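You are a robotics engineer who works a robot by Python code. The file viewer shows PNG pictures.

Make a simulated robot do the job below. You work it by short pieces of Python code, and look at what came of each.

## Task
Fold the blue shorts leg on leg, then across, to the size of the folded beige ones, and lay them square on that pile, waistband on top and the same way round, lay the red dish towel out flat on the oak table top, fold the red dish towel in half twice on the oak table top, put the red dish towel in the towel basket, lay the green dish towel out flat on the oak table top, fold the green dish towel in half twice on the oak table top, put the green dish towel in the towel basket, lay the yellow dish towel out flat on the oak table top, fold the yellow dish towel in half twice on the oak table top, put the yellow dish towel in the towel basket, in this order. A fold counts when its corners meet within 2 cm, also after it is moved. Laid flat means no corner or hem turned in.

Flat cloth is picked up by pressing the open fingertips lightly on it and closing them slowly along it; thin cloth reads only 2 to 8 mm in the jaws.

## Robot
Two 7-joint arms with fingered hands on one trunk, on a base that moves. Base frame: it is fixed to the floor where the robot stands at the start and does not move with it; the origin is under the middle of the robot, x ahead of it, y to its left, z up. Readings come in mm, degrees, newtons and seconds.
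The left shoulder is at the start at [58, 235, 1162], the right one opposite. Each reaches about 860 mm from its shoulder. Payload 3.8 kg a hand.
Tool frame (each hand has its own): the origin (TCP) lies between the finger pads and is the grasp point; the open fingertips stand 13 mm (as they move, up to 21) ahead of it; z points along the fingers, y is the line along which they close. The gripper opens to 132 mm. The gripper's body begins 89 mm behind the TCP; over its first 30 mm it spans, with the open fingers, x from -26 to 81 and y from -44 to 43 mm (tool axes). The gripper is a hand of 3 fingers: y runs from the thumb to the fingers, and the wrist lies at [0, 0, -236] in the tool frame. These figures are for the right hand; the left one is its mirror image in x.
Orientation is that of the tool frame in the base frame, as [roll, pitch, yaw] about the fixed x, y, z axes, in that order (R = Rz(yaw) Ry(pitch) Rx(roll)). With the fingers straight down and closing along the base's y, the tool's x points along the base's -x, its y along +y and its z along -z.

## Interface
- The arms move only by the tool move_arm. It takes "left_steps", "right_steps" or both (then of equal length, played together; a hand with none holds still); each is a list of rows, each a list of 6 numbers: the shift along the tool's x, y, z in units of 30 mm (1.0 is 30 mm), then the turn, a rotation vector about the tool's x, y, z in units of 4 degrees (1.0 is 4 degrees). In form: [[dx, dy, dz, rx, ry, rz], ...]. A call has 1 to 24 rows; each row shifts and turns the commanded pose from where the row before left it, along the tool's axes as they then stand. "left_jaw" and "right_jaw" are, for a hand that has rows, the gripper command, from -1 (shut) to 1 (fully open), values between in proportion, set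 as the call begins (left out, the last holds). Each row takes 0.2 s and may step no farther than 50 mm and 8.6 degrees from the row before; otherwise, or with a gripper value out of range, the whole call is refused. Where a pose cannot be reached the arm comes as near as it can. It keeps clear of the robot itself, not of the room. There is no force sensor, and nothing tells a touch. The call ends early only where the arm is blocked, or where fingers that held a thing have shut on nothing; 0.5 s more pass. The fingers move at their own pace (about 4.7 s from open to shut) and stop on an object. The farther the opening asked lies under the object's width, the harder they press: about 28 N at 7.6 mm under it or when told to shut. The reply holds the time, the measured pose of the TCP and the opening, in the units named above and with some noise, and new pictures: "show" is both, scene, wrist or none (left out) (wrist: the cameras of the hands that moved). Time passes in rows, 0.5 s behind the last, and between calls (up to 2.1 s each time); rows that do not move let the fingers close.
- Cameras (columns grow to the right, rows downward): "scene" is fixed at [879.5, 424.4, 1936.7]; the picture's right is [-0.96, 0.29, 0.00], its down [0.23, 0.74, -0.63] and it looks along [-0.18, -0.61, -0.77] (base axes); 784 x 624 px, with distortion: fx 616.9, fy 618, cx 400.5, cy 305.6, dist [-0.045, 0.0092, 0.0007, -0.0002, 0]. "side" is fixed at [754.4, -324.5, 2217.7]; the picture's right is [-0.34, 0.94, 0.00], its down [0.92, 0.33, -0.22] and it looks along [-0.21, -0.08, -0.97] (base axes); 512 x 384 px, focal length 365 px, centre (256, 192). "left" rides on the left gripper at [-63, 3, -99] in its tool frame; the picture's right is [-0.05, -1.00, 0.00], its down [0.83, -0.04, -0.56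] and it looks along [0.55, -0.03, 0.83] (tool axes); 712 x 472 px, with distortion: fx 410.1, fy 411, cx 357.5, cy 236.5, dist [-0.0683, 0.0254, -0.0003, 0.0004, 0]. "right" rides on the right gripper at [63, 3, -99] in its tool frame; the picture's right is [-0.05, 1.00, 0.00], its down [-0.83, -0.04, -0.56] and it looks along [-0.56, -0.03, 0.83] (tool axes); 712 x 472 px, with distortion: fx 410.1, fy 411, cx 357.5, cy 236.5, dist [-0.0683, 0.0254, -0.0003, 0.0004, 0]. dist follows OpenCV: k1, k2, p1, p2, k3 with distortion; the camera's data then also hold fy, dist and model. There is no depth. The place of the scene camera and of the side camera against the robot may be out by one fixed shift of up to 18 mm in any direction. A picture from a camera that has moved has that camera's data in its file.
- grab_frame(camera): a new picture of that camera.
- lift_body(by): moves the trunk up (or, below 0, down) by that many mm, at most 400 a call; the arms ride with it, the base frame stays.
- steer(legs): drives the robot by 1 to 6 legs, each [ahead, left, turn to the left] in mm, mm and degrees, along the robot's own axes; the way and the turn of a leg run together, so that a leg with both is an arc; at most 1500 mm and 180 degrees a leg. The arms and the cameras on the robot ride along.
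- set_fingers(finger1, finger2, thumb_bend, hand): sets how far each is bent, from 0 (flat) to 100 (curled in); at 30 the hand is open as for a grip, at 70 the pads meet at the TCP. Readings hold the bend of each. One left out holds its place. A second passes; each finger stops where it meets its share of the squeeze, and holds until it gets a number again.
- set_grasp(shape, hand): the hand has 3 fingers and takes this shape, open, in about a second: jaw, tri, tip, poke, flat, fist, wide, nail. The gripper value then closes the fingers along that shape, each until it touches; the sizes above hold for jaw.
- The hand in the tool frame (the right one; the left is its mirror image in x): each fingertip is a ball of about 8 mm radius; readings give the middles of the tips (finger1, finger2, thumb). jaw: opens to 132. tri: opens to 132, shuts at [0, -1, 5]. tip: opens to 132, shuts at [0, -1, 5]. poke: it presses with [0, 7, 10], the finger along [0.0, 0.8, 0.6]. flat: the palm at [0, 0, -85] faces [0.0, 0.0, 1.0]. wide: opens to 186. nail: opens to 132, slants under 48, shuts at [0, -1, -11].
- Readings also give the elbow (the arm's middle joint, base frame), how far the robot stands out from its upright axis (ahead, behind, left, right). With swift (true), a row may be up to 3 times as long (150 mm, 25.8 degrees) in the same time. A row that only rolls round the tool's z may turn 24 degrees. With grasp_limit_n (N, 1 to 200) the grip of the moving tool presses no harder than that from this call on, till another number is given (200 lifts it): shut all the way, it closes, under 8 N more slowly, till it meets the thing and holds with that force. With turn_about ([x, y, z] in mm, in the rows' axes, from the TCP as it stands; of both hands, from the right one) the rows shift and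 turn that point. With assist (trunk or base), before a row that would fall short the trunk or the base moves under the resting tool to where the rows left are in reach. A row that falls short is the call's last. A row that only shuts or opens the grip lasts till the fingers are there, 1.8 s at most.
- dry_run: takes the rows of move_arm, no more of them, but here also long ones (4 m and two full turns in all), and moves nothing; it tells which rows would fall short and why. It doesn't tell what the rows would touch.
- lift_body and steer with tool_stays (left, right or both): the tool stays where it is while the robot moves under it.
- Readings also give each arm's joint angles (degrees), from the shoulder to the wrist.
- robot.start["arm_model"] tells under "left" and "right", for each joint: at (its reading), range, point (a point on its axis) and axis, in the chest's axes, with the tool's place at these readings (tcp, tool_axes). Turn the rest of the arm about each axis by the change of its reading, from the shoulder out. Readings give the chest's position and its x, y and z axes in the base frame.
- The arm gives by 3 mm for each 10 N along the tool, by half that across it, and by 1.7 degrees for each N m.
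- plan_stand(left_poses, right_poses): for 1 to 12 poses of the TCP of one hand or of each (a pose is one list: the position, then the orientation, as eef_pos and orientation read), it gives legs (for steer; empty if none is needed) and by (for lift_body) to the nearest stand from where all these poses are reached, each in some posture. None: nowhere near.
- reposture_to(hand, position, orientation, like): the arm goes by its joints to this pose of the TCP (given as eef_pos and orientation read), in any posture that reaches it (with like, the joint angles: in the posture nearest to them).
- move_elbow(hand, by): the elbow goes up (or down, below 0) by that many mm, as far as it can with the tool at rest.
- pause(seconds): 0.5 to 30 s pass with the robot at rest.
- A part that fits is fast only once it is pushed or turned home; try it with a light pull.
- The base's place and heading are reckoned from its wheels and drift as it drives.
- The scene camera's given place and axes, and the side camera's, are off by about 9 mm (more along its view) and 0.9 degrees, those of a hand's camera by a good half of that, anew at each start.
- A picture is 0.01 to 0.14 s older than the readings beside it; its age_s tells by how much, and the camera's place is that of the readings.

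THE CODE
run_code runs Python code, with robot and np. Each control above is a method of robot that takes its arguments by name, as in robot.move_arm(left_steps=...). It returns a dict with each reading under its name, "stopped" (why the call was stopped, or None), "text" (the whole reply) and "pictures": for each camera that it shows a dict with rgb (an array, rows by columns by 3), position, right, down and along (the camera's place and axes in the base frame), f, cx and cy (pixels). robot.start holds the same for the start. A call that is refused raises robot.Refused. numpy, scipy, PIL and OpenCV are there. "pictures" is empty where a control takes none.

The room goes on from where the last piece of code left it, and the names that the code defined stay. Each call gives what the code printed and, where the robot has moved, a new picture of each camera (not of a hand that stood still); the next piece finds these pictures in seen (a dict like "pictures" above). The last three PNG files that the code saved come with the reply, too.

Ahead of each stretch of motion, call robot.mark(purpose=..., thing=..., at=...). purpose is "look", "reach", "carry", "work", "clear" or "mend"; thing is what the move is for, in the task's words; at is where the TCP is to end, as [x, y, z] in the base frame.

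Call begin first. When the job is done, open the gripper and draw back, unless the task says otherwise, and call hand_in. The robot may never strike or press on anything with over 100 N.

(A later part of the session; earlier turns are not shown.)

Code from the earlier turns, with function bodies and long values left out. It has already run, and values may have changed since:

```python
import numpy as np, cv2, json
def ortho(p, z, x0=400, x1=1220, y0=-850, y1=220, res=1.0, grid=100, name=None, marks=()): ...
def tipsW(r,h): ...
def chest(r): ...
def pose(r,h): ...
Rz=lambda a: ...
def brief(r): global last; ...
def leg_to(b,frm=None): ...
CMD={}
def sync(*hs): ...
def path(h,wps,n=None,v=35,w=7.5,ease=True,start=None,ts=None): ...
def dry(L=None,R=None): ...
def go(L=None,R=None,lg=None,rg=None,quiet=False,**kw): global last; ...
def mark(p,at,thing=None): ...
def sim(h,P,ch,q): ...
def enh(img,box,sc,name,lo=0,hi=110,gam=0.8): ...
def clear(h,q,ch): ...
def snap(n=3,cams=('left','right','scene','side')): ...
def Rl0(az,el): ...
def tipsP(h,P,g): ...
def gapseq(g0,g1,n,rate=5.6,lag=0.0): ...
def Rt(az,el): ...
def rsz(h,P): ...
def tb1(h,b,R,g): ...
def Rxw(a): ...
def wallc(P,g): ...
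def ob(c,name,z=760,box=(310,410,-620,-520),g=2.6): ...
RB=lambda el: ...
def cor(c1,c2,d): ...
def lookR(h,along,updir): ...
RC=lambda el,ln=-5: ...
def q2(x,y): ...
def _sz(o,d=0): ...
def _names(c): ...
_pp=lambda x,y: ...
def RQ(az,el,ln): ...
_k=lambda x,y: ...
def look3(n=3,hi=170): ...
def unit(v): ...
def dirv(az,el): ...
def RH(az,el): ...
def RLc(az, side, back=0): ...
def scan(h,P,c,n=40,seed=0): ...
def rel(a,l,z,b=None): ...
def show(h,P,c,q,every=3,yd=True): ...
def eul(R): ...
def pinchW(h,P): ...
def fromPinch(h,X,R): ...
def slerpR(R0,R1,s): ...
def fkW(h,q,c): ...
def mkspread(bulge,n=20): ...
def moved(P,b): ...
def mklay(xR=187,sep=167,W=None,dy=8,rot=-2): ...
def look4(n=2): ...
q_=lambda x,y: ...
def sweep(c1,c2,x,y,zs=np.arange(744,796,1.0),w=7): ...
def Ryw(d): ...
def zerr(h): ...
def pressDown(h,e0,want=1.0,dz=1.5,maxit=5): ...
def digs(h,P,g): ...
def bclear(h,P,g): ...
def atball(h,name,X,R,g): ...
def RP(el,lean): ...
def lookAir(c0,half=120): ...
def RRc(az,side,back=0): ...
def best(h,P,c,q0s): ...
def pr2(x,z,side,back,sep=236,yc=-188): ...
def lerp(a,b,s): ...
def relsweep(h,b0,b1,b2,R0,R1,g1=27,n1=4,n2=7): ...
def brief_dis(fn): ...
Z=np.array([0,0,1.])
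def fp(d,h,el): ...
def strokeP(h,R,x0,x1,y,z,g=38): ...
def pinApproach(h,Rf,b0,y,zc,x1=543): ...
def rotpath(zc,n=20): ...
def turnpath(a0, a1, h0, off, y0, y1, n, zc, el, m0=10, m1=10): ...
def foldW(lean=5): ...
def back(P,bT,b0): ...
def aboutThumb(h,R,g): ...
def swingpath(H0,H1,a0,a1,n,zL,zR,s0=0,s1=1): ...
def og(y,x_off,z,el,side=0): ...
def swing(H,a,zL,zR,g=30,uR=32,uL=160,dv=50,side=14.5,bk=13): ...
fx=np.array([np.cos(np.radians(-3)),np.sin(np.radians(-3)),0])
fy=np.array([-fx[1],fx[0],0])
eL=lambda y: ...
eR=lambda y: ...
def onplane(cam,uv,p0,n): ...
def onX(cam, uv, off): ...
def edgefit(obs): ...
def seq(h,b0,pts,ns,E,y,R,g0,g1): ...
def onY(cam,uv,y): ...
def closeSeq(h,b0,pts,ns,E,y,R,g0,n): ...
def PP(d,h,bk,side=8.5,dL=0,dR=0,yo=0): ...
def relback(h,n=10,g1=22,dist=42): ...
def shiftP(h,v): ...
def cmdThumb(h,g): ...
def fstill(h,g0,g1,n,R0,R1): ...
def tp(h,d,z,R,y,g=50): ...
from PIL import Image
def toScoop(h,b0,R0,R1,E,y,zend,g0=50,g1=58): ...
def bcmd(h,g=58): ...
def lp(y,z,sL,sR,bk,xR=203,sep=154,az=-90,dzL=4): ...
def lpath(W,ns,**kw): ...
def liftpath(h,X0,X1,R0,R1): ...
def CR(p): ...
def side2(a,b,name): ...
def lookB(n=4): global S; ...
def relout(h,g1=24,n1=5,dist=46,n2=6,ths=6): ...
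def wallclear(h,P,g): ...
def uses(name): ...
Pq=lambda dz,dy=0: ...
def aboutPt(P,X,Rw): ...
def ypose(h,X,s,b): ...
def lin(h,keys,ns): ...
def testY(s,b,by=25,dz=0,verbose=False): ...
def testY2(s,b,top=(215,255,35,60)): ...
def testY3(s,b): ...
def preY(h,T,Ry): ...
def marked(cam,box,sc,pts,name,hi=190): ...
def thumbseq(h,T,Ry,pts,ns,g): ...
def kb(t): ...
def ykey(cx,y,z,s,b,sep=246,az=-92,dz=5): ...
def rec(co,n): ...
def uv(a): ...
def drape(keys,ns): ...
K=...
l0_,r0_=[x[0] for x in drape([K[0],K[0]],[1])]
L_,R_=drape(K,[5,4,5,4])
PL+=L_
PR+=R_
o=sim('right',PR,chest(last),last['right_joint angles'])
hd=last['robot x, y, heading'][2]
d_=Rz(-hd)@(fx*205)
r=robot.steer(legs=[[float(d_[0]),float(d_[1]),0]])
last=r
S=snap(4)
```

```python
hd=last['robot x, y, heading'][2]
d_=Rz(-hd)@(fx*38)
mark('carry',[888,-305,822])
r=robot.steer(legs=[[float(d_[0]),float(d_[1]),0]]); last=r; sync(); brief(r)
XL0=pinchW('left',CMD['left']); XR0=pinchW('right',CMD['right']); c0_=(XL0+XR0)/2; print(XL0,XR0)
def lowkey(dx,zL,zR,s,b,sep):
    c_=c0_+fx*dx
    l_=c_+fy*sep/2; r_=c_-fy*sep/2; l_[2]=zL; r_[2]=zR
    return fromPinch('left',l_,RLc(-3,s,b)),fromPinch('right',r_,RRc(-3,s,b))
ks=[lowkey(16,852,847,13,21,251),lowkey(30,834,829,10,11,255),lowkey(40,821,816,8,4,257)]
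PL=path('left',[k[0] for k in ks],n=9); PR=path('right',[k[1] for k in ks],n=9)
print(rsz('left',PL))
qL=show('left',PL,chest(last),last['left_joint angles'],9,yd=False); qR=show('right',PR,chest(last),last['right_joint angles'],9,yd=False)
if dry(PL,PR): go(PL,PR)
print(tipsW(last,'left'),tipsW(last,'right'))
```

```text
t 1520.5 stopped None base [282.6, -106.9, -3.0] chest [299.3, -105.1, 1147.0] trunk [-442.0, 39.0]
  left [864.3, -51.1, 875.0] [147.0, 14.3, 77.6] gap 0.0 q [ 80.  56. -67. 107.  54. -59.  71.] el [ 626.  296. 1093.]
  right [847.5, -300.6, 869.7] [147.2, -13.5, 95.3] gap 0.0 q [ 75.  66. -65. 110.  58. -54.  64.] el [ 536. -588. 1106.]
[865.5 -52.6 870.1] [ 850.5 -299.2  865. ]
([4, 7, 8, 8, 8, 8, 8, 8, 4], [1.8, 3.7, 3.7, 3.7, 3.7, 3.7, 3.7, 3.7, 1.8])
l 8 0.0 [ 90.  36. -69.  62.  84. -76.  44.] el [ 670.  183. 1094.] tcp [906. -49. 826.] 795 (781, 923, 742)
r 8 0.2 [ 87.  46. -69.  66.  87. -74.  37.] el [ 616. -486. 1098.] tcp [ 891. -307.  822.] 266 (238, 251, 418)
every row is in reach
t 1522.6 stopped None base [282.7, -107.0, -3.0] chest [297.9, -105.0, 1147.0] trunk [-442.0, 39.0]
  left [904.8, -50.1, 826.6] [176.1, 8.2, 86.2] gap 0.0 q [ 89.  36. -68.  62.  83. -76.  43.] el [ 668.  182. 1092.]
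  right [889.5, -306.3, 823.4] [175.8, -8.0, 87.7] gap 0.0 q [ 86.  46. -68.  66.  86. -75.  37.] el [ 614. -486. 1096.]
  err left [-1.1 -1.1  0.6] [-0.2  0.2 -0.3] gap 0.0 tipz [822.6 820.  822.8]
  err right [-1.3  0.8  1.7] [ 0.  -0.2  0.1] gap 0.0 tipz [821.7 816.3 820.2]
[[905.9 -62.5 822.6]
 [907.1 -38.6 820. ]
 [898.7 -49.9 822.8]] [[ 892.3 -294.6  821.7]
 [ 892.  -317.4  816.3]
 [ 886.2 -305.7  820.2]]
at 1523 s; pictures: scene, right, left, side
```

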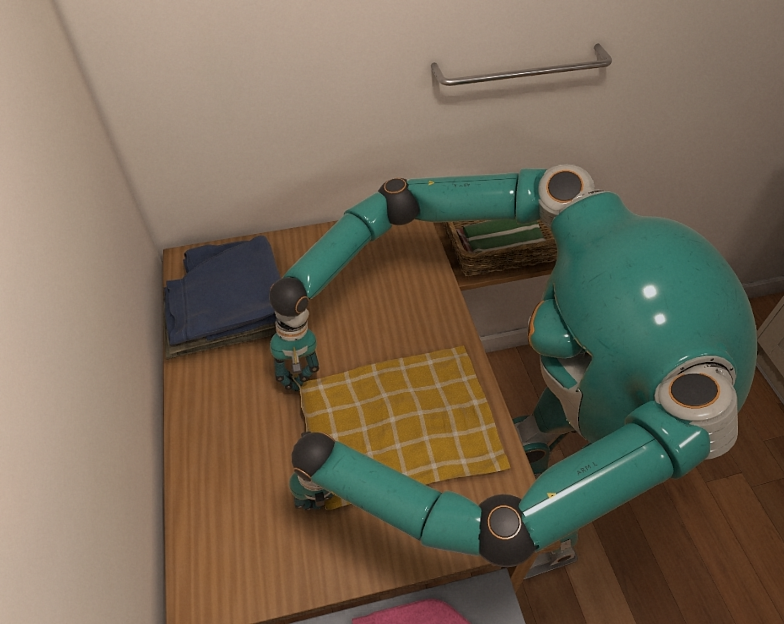

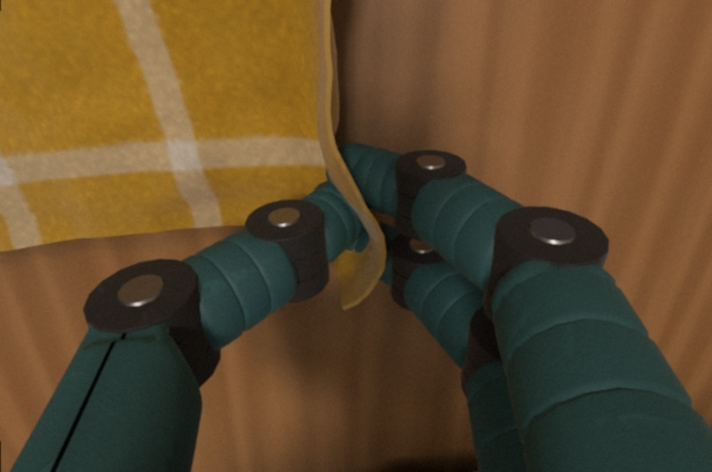

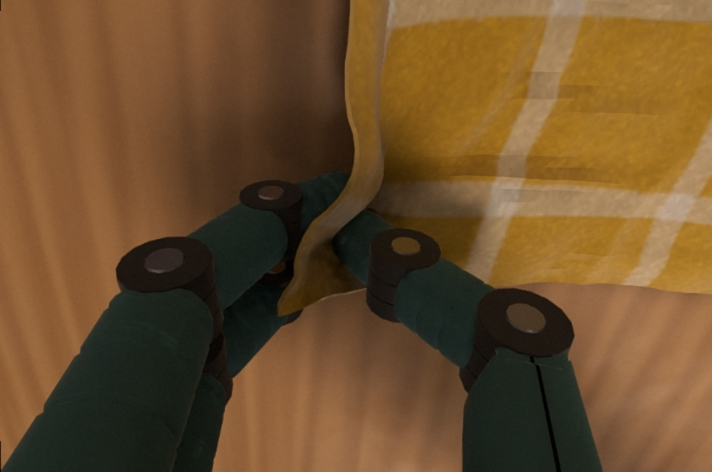

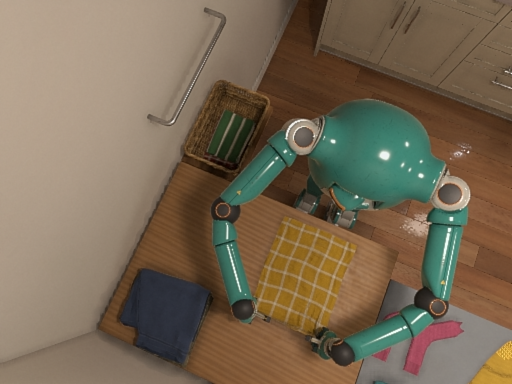

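```python
S=snap(4)
ortho(S['side'],802,440,1000,-380,60,res=0.6,grid=50,name='/tmp/b.png')
enh(S['left']['rgb'],(190,60,550,380),2.6,'/tmp/left.png',hi=170)
enh(S['right']['rgb'],(160,60,520,380),2.6,'/tmp/right.png',hi=190)
```

```text
at 1523 s; pictures: b.png, left.png, right.png
```

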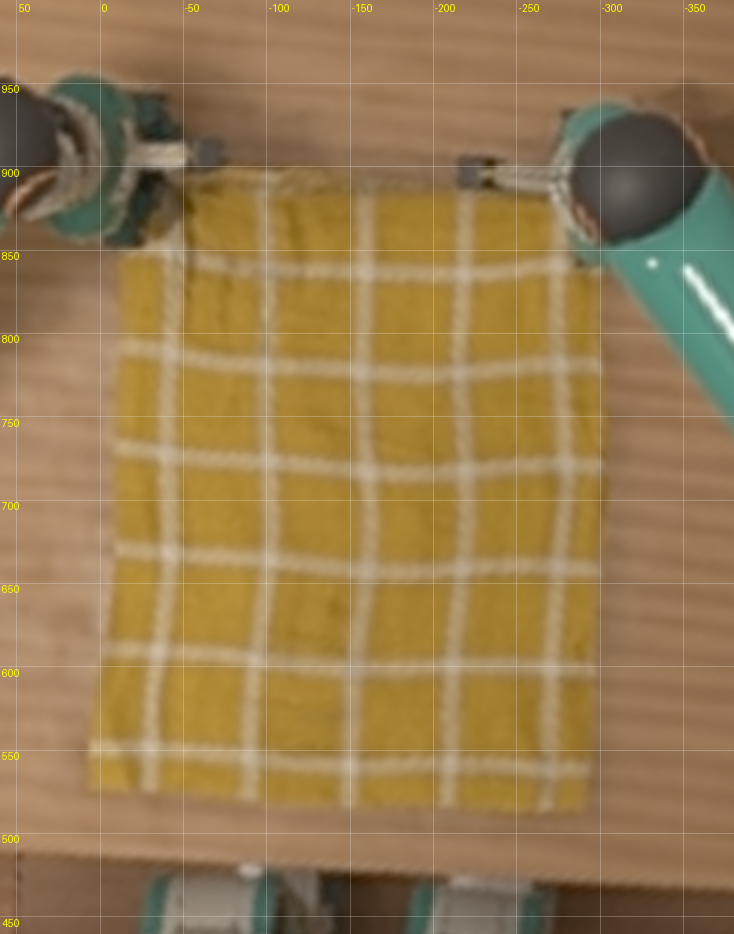

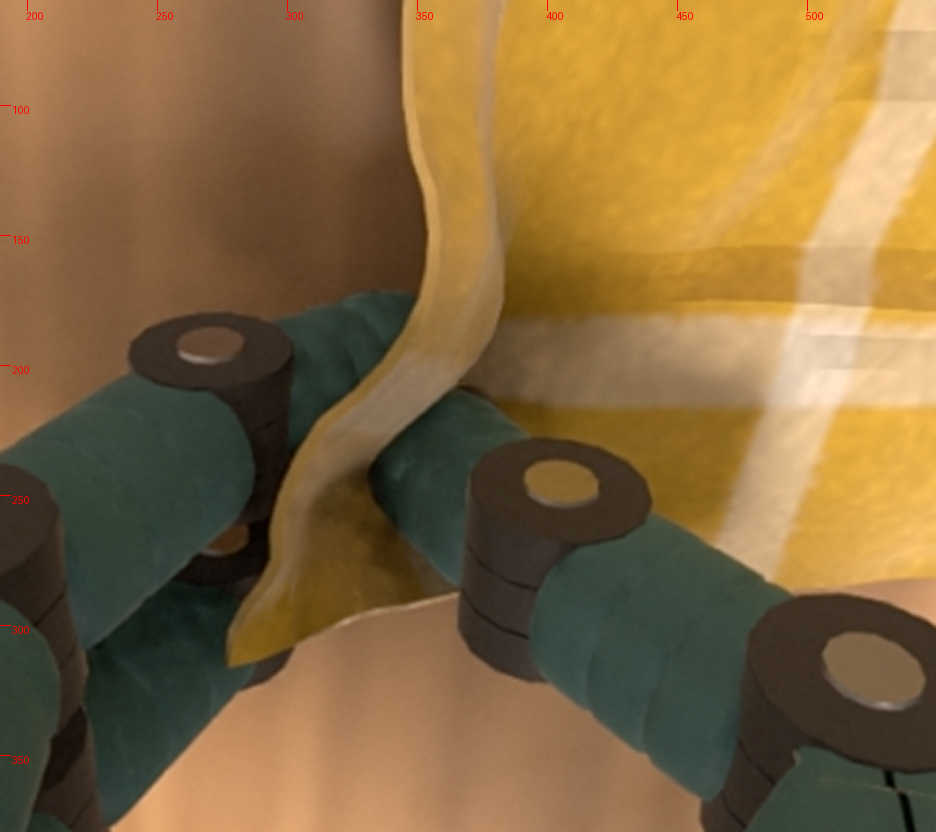

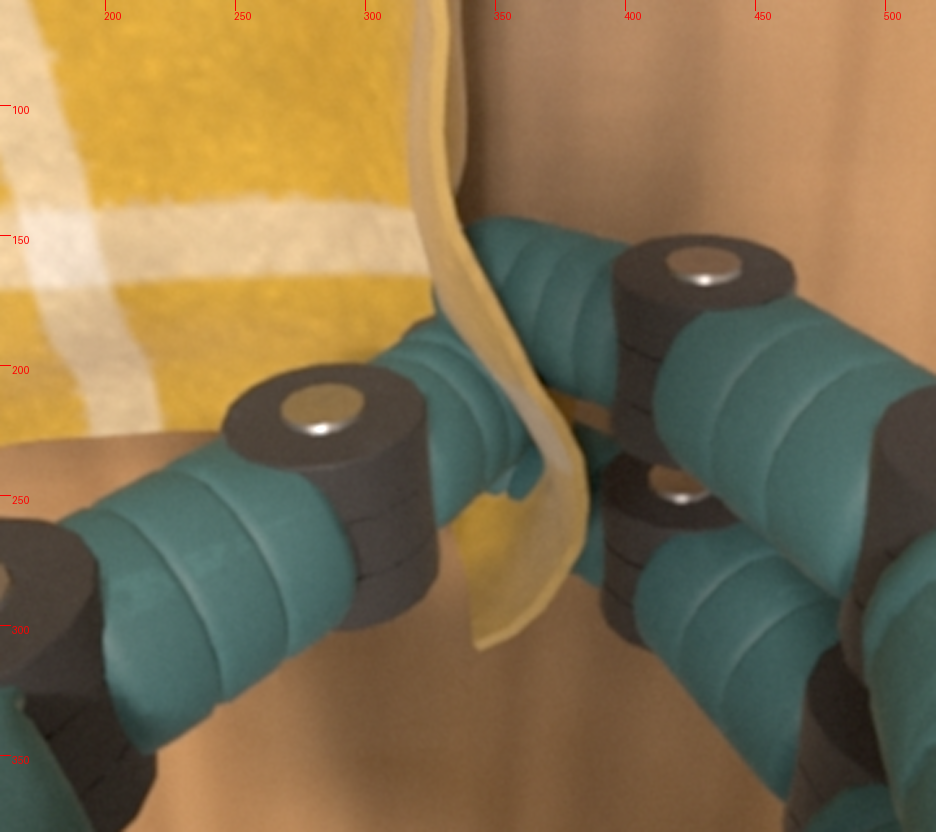

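```python
import inspect
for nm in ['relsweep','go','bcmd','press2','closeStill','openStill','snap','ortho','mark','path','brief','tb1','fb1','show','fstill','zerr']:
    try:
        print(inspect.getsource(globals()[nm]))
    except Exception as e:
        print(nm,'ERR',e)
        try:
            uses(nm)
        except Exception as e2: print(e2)
```

```text
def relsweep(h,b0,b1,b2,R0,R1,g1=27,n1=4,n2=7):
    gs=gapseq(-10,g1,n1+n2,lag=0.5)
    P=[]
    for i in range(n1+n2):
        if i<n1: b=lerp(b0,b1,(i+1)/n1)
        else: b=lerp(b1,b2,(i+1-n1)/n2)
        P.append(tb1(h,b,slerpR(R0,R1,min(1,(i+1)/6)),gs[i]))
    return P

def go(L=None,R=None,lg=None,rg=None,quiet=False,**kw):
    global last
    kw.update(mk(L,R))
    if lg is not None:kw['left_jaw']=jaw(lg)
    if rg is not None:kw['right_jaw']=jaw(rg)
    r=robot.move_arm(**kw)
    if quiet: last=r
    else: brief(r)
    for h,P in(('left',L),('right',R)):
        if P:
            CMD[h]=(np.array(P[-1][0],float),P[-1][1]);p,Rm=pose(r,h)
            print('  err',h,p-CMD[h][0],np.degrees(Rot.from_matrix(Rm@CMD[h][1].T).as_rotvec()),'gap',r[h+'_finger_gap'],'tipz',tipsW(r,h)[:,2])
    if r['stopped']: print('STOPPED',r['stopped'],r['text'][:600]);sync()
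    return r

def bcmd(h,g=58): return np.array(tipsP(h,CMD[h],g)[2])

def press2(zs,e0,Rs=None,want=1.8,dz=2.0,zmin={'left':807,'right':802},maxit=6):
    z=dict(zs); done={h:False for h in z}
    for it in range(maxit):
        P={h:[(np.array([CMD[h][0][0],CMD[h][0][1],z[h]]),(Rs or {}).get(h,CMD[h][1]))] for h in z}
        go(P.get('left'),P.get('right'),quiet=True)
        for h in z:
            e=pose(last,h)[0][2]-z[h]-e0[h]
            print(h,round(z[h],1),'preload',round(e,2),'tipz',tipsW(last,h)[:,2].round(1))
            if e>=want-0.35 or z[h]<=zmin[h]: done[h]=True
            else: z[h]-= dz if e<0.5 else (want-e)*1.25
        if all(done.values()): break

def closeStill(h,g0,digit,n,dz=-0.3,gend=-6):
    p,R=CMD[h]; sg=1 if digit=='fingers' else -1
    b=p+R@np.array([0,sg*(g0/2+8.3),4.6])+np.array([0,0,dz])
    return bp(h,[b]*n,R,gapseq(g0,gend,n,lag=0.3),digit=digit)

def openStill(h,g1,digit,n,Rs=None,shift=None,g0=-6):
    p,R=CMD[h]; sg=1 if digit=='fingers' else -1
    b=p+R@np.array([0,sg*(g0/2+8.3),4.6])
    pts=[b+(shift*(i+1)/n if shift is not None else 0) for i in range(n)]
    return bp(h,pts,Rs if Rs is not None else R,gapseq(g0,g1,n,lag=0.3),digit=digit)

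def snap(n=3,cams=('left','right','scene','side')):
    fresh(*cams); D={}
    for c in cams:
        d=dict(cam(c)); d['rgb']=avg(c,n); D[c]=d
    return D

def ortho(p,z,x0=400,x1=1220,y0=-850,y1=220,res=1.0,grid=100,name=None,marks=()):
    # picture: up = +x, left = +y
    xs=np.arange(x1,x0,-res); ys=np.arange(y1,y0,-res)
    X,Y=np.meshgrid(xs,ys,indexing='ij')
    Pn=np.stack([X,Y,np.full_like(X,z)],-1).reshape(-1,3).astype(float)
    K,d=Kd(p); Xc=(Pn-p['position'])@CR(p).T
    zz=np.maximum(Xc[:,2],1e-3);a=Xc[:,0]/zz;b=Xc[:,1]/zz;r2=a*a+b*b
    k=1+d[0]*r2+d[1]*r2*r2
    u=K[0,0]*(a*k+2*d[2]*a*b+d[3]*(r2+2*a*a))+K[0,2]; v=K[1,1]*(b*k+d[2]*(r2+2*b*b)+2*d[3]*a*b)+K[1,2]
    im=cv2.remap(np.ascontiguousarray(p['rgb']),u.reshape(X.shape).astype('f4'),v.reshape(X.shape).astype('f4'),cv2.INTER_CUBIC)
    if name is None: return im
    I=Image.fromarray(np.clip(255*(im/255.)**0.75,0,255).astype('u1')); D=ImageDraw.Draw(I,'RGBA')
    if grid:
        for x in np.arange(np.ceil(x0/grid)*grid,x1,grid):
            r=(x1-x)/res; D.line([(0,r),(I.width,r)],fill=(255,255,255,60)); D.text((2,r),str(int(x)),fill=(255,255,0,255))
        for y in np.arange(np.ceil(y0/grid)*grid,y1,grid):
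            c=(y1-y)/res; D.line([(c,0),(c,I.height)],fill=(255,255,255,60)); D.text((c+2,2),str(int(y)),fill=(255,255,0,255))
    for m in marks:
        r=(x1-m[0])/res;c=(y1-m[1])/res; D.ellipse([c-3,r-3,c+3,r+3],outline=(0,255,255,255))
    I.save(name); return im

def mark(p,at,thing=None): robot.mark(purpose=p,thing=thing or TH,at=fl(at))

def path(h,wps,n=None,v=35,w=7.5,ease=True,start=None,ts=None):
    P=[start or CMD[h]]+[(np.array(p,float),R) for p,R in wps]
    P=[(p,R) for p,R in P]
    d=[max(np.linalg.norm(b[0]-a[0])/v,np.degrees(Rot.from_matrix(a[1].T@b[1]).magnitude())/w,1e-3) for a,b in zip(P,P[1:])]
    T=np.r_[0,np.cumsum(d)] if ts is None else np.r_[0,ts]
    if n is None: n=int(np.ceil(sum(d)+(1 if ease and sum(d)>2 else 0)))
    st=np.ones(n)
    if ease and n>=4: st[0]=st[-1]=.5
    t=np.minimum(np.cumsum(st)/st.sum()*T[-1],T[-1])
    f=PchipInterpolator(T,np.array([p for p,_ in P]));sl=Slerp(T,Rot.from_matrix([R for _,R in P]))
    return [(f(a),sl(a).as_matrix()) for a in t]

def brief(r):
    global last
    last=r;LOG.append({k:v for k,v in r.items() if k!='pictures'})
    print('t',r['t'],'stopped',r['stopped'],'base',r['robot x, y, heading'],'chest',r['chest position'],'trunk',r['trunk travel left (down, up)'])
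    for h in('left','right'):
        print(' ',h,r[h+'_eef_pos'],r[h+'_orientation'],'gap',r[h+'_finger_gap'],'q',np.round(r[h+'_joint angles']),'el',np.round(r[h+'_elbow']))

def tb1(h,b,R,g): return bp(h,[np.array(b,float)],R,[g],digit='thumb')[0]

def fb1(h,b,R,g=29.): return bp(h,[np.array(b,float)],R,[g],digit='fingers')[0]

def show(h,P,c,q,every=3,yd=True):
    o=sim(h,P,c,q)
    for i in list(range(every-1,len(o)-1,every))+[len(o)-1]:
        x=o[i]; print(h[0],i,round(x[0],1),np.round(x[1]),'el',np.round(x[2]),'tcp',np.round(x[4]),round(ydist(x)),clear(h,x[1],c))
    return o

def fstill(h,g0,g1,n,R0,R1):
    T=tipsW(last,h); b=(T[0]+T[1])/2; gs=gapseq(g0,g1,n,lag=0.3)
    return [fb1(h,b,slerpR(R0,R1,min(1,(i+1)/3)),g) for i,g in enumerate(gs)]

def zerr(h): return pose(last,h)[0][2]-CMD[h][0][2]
at 1523 s; pictures: none, as the robot has not moved
```

```python
S=snap(3)
print(last['t'],last['robot x, y, heading'])
for h in('left','right'):
    print(h,pose(last,h)[0],eul(CMD[h][1]),tipsW(last,h).round(1),bcmd(h,-6))
Image.fromarray(np.hstack([S['left']['rgb'],S['right']['rgb']]).astype('u1')).save('a.png')
ortho(S['scene'],801,430,1050,-420,120,res=0.7,grid=50,name='b.png')
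ortho(S['side'],801,430,1050,-420,120,res=0.7,grid=50,name='c.png')
uses('relsweep')
```

```text
1522.6 [282.7, -107.0, -3.0]
left [904.8 -50.1 826.6] [175.960819194292, 7.980385237885117, 86.43831119697963] [[905.9 -62.5 822.6]
 [907.1 -38.6 820. ]
 [898.7 -49.9 822.8]] [900.4 -49.4 821.3]
right [ 889.5 -306.3  823.4] [175.96081919429201, -7.980385237885117, 87.56168880302037] [[ 892.3 -294.6  821.7]
 [ 892.  -317.4  816.3]
 [ 886.2 -305.7  820.2]] [ 885.4 -306.2  817. ]
at 1523 s; pictures: a.png, b.png, c.png
```

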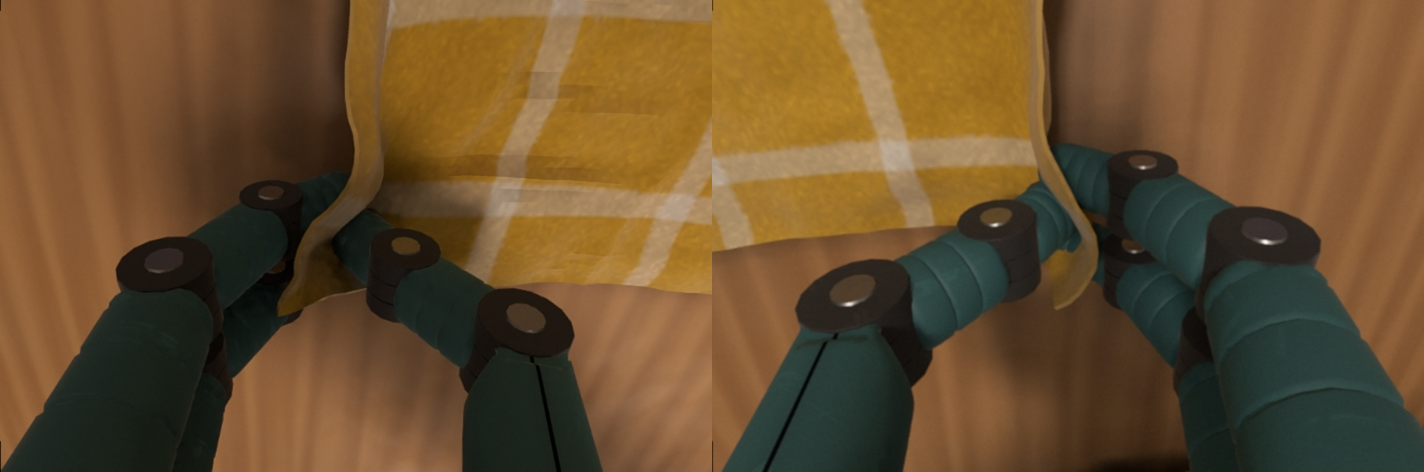

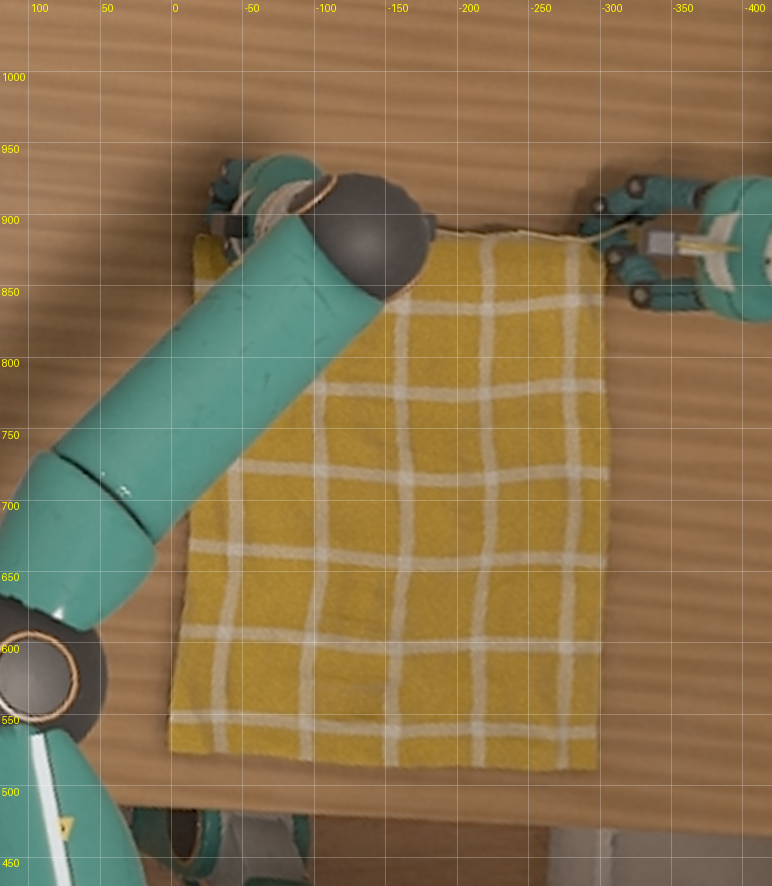

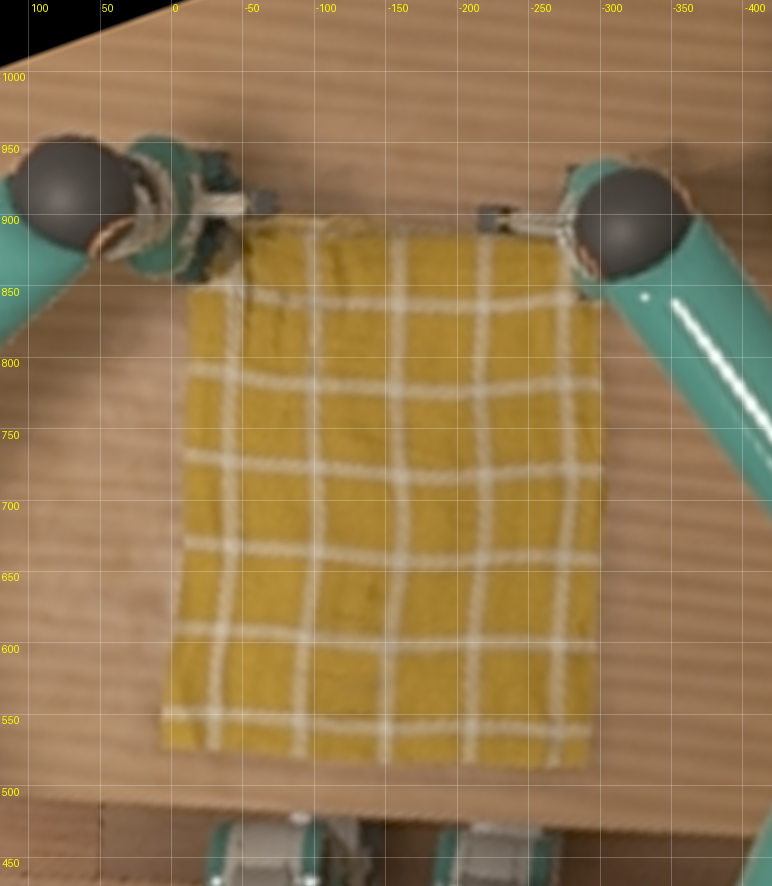

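```python
import linecache
RLs=Rl0(-3,-82); RRs=Rt(-3,-82)
PL=relsweep('left',[900.4,-49.4,821.8],[902,-49,818.5],[924,-48,815.5],CMD['left'][1],RLs)
PR=relsweep('right',[885.4,-306.2,817.5],[888,-304,814.8],[910,-299,811.5],CMD['right'][1],RRs)
PL+=path('left',[tb1('left',np.array([928,-48,835.]),RLs,27),tb1('left',np.array([909,-44,872.]),Rl0(-3,-86),27)],n=5,start=PL[-1])
PR+=path('right',[tb1('right',np.array([914,-299,831.]),RRs,27),tb1('right',np.array([897,-293,868.]),Rt(-3,-86),27)],n=5,start=PR[-1])
print(rsz('left',PL),rsz('right',PR))
for P_,h_ in((PL,'left'),(PR,'right')):
    gs_=gapseq(-10,27,len(P_),lag=0.5)
    print([tipsP(h_,p_,g_)[:,2].min().round(1) for p_,g_ in zip(P_,gs_)])
ok=dry(PL,PR)
if ok:
    mark('clear',PR[-1][0])
    go(PL,PR,lg=27,rg=27)
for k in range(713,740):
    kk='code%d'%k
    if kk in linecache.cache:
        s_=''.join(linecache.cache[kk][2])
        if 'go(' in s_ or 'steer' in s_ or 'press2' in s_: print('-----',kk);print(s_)
```

```text
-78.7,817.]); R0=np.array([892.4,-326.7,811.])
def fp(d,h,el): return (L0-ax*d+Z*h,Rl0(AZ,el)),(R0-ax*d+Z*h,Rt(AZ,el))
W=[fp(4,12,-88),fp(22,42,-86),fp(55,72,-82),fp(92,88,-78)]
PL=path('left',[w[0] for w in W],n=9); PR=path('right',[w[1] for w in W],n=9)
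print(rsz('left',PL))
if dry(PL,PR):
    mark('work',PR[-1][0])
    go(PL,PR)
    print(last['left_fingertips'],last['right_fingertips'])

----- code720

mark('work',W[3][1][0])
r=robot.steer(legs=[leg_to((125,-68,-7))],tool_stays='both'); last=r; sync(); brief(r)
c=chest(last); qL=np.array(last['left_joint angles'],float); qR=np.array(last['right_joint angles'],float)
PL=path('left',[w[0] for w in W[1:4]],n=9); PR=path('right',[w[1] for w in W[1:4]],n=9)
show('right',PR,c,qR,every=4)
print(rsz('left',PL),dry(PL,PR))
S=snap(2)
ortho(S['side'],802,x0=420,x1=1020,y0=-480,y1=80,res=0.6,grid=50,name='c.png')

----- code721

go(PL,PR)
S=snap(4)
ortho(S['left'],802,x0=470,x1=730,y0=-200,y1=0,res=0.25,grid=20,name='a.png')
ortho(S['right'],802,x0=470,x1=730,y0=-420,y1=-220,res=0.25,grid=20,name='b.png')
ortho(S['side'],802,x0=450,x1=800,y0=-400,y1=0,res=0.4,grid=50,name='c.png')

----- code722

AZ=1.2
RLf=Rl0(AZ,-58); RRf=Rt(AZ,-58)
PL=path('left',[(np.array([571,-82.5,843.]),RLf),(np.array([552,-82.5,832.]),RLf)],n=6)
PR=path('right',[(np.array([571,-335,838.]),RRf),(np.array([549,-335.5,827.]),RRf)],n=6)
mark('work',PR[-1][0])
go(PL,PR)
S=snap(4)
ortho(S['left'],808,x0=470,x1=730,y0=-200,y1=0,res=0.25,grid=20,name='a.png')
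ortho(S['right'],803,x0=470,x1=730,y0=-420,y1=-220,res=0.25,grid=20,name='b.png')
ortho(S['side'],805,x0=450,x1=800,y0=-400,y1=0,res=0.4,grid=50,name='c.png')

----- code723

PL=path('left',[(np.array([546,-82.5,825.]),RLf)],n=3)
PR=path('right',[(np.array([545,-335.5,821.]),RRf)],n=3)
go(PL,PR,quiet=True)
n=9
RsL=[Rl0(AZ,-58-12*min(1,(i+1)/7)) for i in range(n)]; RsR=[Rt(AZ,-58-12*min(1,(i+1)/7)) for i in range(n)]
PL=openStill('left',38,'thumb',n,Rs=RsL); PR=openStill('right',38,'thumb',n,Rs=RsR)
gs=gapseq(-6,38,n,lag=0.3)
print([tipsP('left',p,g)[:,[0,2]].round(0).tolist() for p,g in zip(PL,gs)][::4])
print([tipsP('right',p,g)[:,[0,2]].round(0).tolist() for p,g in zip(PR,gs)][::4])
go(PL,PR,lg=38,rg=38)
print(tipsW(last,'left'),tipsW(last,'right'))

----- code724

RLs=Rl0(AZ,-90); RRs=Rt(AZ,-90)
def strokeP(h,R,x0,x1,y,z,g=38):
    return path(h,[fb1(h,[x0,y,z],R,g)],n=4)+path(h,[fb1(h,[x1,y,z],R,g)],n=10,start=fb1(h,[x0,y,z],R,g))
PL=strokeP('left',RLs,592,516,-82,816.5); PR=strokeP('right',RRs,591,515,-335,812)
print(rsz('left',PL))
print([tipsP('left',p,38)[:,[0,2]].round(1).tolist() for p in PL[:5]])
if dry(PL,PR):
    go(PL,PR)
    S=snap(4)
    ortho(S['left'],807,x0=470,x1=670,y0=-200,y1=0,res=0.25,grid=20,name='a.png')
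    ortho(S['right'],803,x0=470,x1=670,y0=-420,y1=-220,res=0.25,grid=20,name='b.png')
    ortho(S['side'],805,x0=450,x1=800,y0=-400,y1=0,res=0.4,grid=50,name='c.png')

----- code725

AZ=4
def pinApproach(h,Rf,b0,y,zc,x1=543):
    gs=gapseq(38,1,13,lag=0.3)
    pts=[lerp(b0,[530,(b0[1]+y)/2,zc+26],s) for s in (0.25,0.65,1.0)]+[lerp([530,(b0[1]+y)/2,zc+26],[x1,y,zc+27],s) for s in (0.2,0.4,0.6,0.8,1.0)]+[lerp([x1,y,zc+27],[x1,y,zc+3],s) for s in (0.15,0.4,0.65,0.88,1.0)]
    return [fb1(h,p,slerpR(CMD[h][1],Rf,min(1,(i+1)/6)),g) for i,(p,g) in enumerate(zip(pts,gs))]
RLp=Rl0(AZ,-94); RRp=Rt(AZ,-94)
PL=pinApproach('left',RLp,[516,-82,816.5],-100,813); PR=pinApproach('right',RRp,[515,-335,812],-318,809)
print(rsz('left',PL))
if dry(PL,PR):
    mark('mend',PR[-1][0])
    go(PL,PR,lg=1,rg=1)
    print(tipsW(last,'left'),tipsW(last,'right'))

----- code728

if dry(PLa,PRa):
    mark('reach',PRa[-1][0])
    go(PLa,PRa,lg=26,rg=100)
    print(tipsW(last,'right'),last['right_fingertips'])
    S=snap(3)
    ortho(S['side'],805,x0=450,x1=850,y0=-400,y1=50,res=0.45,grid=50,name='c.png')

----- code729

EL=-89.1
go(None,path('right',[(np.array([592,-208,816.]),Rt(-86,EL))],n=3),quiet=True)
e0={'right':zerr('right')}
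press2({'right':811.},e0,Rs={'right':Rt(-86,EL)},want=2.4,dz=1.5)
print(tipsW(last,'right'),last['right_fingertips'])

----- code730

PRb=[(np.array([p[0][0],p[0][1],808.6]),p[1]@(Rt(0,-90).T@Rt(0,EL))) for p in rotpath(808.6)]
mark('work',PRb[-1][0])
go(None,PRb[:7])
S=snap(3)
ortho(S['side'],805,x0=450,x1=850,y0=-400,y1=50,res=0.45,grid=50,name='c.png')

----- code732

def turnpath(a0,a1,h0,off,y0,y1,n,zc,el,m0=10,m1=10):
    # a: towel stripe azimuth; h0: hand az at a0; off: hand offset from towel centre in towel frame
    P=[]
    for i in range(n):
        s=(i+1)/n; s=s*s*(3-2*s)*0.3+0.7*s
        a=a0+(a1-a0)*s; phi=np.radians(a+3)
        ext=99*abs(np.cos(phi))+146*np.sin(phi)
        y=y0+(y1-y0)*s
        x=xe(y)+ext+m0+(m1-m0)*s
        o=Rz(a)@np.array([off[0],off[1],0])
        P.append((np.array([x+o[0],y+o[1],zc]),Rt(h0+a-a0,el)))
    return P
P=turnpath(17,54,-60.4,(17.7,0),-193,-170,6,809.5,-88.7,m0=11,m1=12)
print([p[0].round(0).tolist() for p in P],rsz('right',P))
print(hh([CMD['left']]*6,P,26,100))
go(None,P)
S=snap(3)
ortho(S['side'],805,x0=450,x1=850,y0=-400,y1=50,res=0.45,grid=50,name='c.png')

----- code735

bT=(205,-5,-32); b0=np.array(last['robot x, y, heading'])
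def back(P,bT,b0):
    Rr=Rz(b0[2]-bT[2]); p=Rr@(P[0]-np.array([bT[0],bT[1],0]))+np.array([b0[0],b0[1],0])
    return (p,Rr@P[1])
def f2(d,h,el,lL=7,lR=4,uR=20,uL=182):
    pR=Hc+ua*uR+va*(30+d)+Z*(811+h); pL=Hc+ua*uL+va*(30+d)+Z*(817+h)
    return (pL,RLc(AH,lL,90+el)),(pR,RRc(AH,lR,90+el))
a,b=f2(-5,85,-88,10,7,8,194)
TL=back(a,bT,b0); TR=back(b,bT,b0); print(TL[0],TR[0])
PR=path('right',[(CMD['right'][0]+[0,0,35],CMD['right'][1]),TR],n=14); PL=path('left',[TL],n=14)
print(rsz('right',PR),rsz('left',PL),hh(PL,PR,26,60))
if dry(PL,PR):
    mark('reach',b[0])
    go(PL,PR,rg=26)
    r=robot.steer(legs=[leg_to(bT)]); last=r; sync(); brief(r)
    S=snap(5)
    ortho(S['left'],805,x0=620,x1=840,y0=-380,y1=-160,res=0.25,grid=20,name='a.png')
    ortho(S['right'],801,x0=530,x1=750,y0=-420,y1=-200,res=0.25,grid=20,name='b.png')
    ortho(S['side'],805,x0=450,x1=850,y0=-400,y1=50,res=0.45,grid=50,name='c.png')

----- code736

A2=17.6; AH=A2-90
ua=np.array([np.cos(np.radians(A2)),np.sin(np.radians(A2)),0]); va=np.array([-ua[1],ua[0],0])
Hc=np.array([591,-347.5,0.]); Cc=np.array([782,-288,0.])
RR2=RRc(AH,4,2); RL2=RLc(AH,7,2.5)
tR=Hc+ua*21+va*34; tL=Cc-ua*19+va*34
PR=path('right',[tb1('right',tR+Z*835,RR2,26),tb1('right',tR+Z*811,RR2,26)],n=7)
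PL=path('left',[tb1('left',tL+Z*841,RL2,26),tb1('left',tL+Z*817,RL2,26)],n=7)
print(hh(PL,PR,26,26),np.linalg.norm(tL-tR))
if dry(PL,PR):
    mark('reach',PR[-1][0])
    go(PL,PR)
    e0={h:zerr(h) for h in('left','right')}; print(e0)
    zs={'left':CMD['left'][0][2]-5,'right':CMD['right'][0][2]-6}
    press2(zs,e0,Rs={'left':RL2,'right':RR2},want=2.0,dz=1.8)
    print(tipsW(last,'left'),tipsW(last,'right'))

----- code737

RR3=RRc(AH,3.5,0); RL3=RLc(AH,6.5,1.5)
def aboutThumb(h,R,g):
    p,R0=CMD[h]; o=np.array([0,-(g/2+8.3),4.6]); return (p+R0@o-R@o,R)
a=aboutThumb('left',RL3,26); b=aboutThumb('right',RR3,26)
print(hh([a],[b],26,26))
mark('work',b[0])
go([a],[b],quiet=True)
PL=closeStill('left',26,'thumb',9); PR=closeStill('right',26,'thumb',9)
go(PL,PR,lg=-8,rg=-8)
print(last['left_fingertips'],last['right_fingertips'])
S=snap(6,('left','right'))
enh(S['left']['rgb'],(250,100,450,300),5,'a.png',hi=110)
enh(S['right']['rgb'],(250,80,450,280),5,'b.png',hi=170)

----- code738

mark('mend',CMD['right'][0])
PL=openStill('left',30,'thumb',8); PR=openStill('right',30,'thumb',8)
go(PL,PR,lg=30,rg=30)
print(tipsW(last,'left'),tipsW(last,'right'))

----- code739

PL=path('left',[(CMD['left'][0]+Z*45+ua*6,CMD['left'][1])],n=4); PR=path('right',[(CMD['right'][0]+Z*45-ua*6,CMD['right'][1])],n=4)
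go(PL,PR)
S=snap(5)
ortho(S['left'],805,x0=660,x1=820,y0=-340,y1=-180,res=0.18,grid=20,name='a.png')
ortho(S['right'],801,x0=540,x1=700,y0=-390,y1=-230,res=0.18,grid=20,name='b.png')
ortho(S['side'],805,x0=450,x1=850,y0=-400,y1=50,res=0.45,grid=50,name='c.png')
at 1526 s; pictures: scene, right, left, side
```

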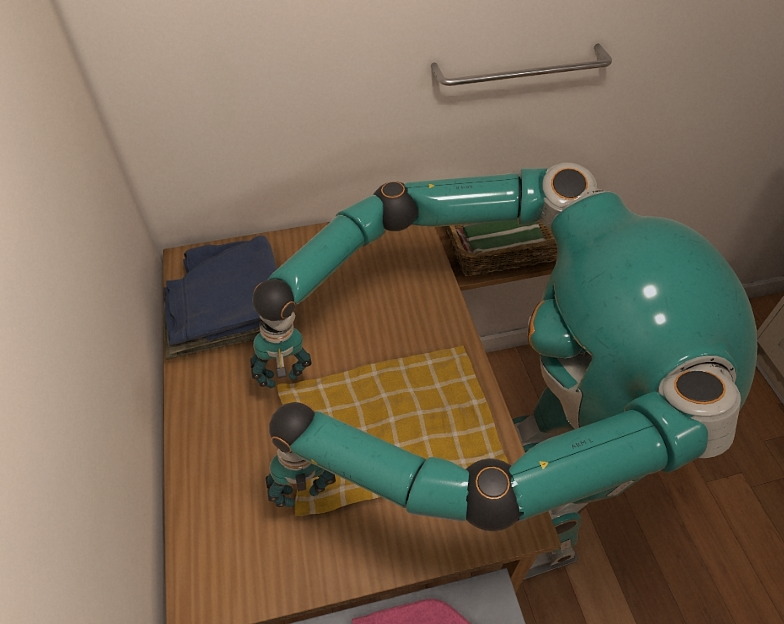

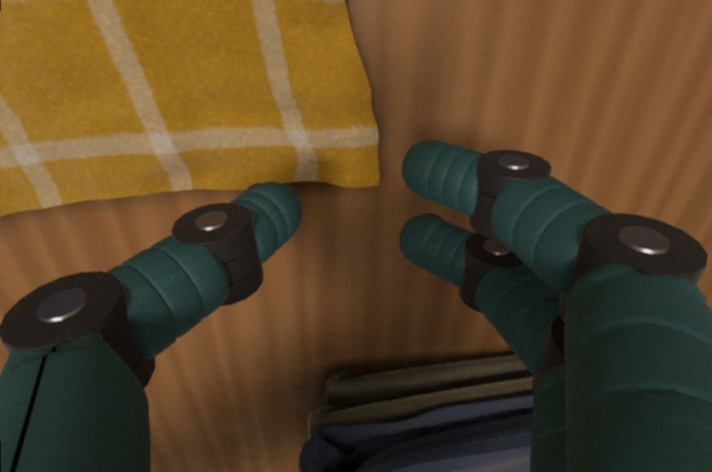

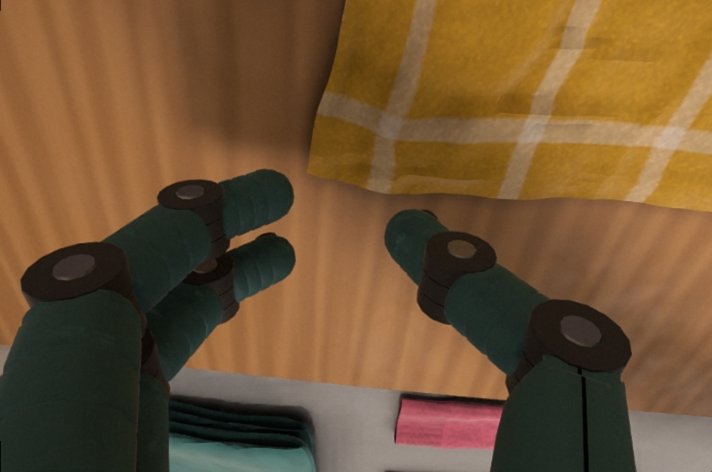

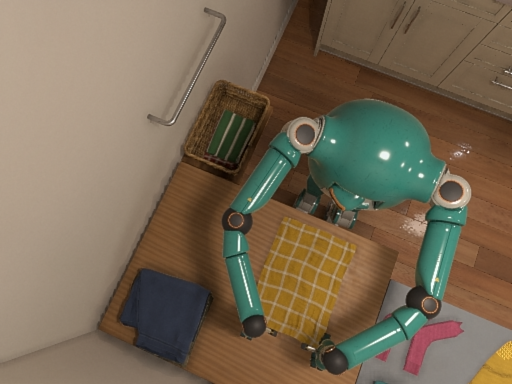

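```python
S=snap(4)
_=ortho(S['left'],806,x0=820,x1=980,y0=-180,y1=20,res=0.22,grid=20,name='a.png')
_=ortho(S['right'],800,x0=820,x1=980,y0=-360,y1=-160,res=0.22,grid=20,name='b.png')
_=ortho(S['side'],802,x0=440,x1=1000,y0=-420,y1=100,res=0.6,grid=50,name='c.png')
for h_ in('left','right'): print(h_,tipsW(last,h_).round(1))
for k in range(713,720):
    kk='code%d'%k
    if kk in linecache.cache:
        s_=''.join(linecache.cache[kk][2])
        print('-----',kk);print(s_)
```

```text
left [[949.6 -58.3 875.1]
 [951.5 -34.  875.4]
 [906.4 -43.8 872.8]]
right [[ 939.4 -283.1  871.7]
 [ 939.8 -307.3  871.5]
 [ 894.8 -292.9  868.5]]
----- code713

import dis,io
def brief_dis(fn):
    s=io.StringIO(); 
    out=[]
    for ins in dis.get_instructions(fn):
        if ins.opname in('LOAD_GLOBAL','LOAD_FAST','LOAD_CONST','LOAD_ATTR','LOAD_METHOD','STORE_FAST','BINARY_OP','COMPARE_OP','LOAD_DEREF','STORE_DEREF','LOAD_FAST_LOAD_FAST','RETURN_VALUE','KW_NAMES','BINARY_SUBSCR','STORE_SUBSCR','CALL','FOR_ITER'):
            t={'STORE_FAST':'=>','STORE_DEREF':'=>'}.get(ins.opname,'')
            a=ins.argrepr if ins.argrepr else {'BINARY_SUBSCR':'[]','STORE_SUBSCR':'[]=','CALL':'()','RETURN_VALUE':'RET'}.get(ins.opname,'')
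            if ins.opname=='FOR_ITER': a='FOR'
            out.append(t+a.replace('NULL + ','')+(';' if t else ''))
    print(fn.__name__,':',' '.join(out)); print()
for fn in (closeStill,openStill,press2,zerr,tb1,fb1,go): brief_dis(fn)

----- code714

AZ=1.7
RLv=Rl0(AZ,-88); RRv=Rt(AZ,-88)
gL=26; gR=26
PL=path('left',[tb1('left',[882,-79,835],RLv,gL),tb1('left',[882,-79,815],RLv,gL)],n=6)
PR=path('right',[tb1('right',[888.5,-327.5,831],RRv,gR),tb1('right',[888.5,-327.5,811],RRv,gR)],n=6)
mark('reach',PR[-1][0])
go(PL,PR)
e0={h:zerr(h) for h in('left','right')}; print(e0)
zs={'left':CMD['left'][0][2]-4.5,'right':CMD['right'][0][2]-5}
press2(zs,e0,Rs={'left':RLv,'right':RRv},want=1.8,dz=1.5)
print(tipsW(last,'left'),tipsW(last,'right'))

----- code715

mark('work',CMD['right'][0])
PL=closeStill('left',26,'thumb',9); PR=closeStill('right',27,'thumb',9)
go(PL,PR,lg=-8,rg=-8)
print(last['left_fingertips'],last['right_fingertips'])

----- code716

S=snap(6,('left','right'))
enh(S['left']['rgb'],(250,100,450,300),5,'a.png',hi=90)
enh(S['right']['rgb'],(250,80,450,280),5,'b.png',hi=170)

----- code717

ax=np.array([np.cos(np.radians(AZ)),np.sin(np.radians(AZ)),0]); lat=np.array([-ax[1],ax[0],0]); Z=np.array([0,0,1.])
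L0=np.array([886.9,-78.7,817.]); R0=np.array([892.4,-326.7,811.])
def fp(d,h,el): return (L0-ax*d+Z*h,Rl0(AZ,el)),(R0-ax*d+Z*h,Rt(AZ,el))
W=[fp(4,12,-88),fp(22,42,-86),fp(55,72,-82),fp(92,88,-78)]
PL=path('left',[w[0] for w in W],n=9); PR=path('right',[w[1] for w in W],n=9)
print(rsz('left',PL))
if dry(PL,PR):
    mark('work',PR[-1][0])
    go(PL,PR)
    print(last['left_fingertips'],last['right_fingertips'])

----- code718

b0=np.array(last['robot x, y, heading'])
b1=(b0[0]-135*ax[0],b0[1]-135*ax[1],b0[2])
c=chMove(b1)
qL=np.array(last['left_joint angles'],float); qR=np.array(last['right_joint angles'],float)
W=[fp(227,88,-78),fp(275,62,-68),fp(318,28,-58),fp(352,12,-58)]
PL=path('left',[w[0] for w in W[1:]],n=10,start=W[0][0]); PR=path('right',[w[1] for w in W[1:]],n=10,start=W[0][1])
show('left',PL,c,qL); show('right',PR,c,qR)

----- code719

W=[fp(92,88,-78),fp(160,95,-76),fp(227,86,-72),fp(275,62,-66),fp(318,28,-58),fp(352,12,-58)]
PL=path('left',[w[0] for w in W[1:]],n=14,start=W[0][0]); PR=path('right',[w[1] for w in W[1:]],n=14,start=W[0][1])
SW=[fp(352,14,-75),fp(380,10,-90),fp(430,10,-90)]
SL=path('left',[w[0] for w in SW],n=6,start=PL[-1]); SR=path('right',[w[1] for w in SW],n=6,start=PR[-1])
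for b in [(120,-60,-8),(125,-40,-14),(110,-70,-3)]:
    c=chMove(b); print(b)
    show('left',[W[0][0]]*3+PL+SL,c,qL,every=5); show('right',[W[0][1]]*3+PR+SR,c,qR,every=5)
at 1526 s; pictures: a.png, b.png, c.png
```

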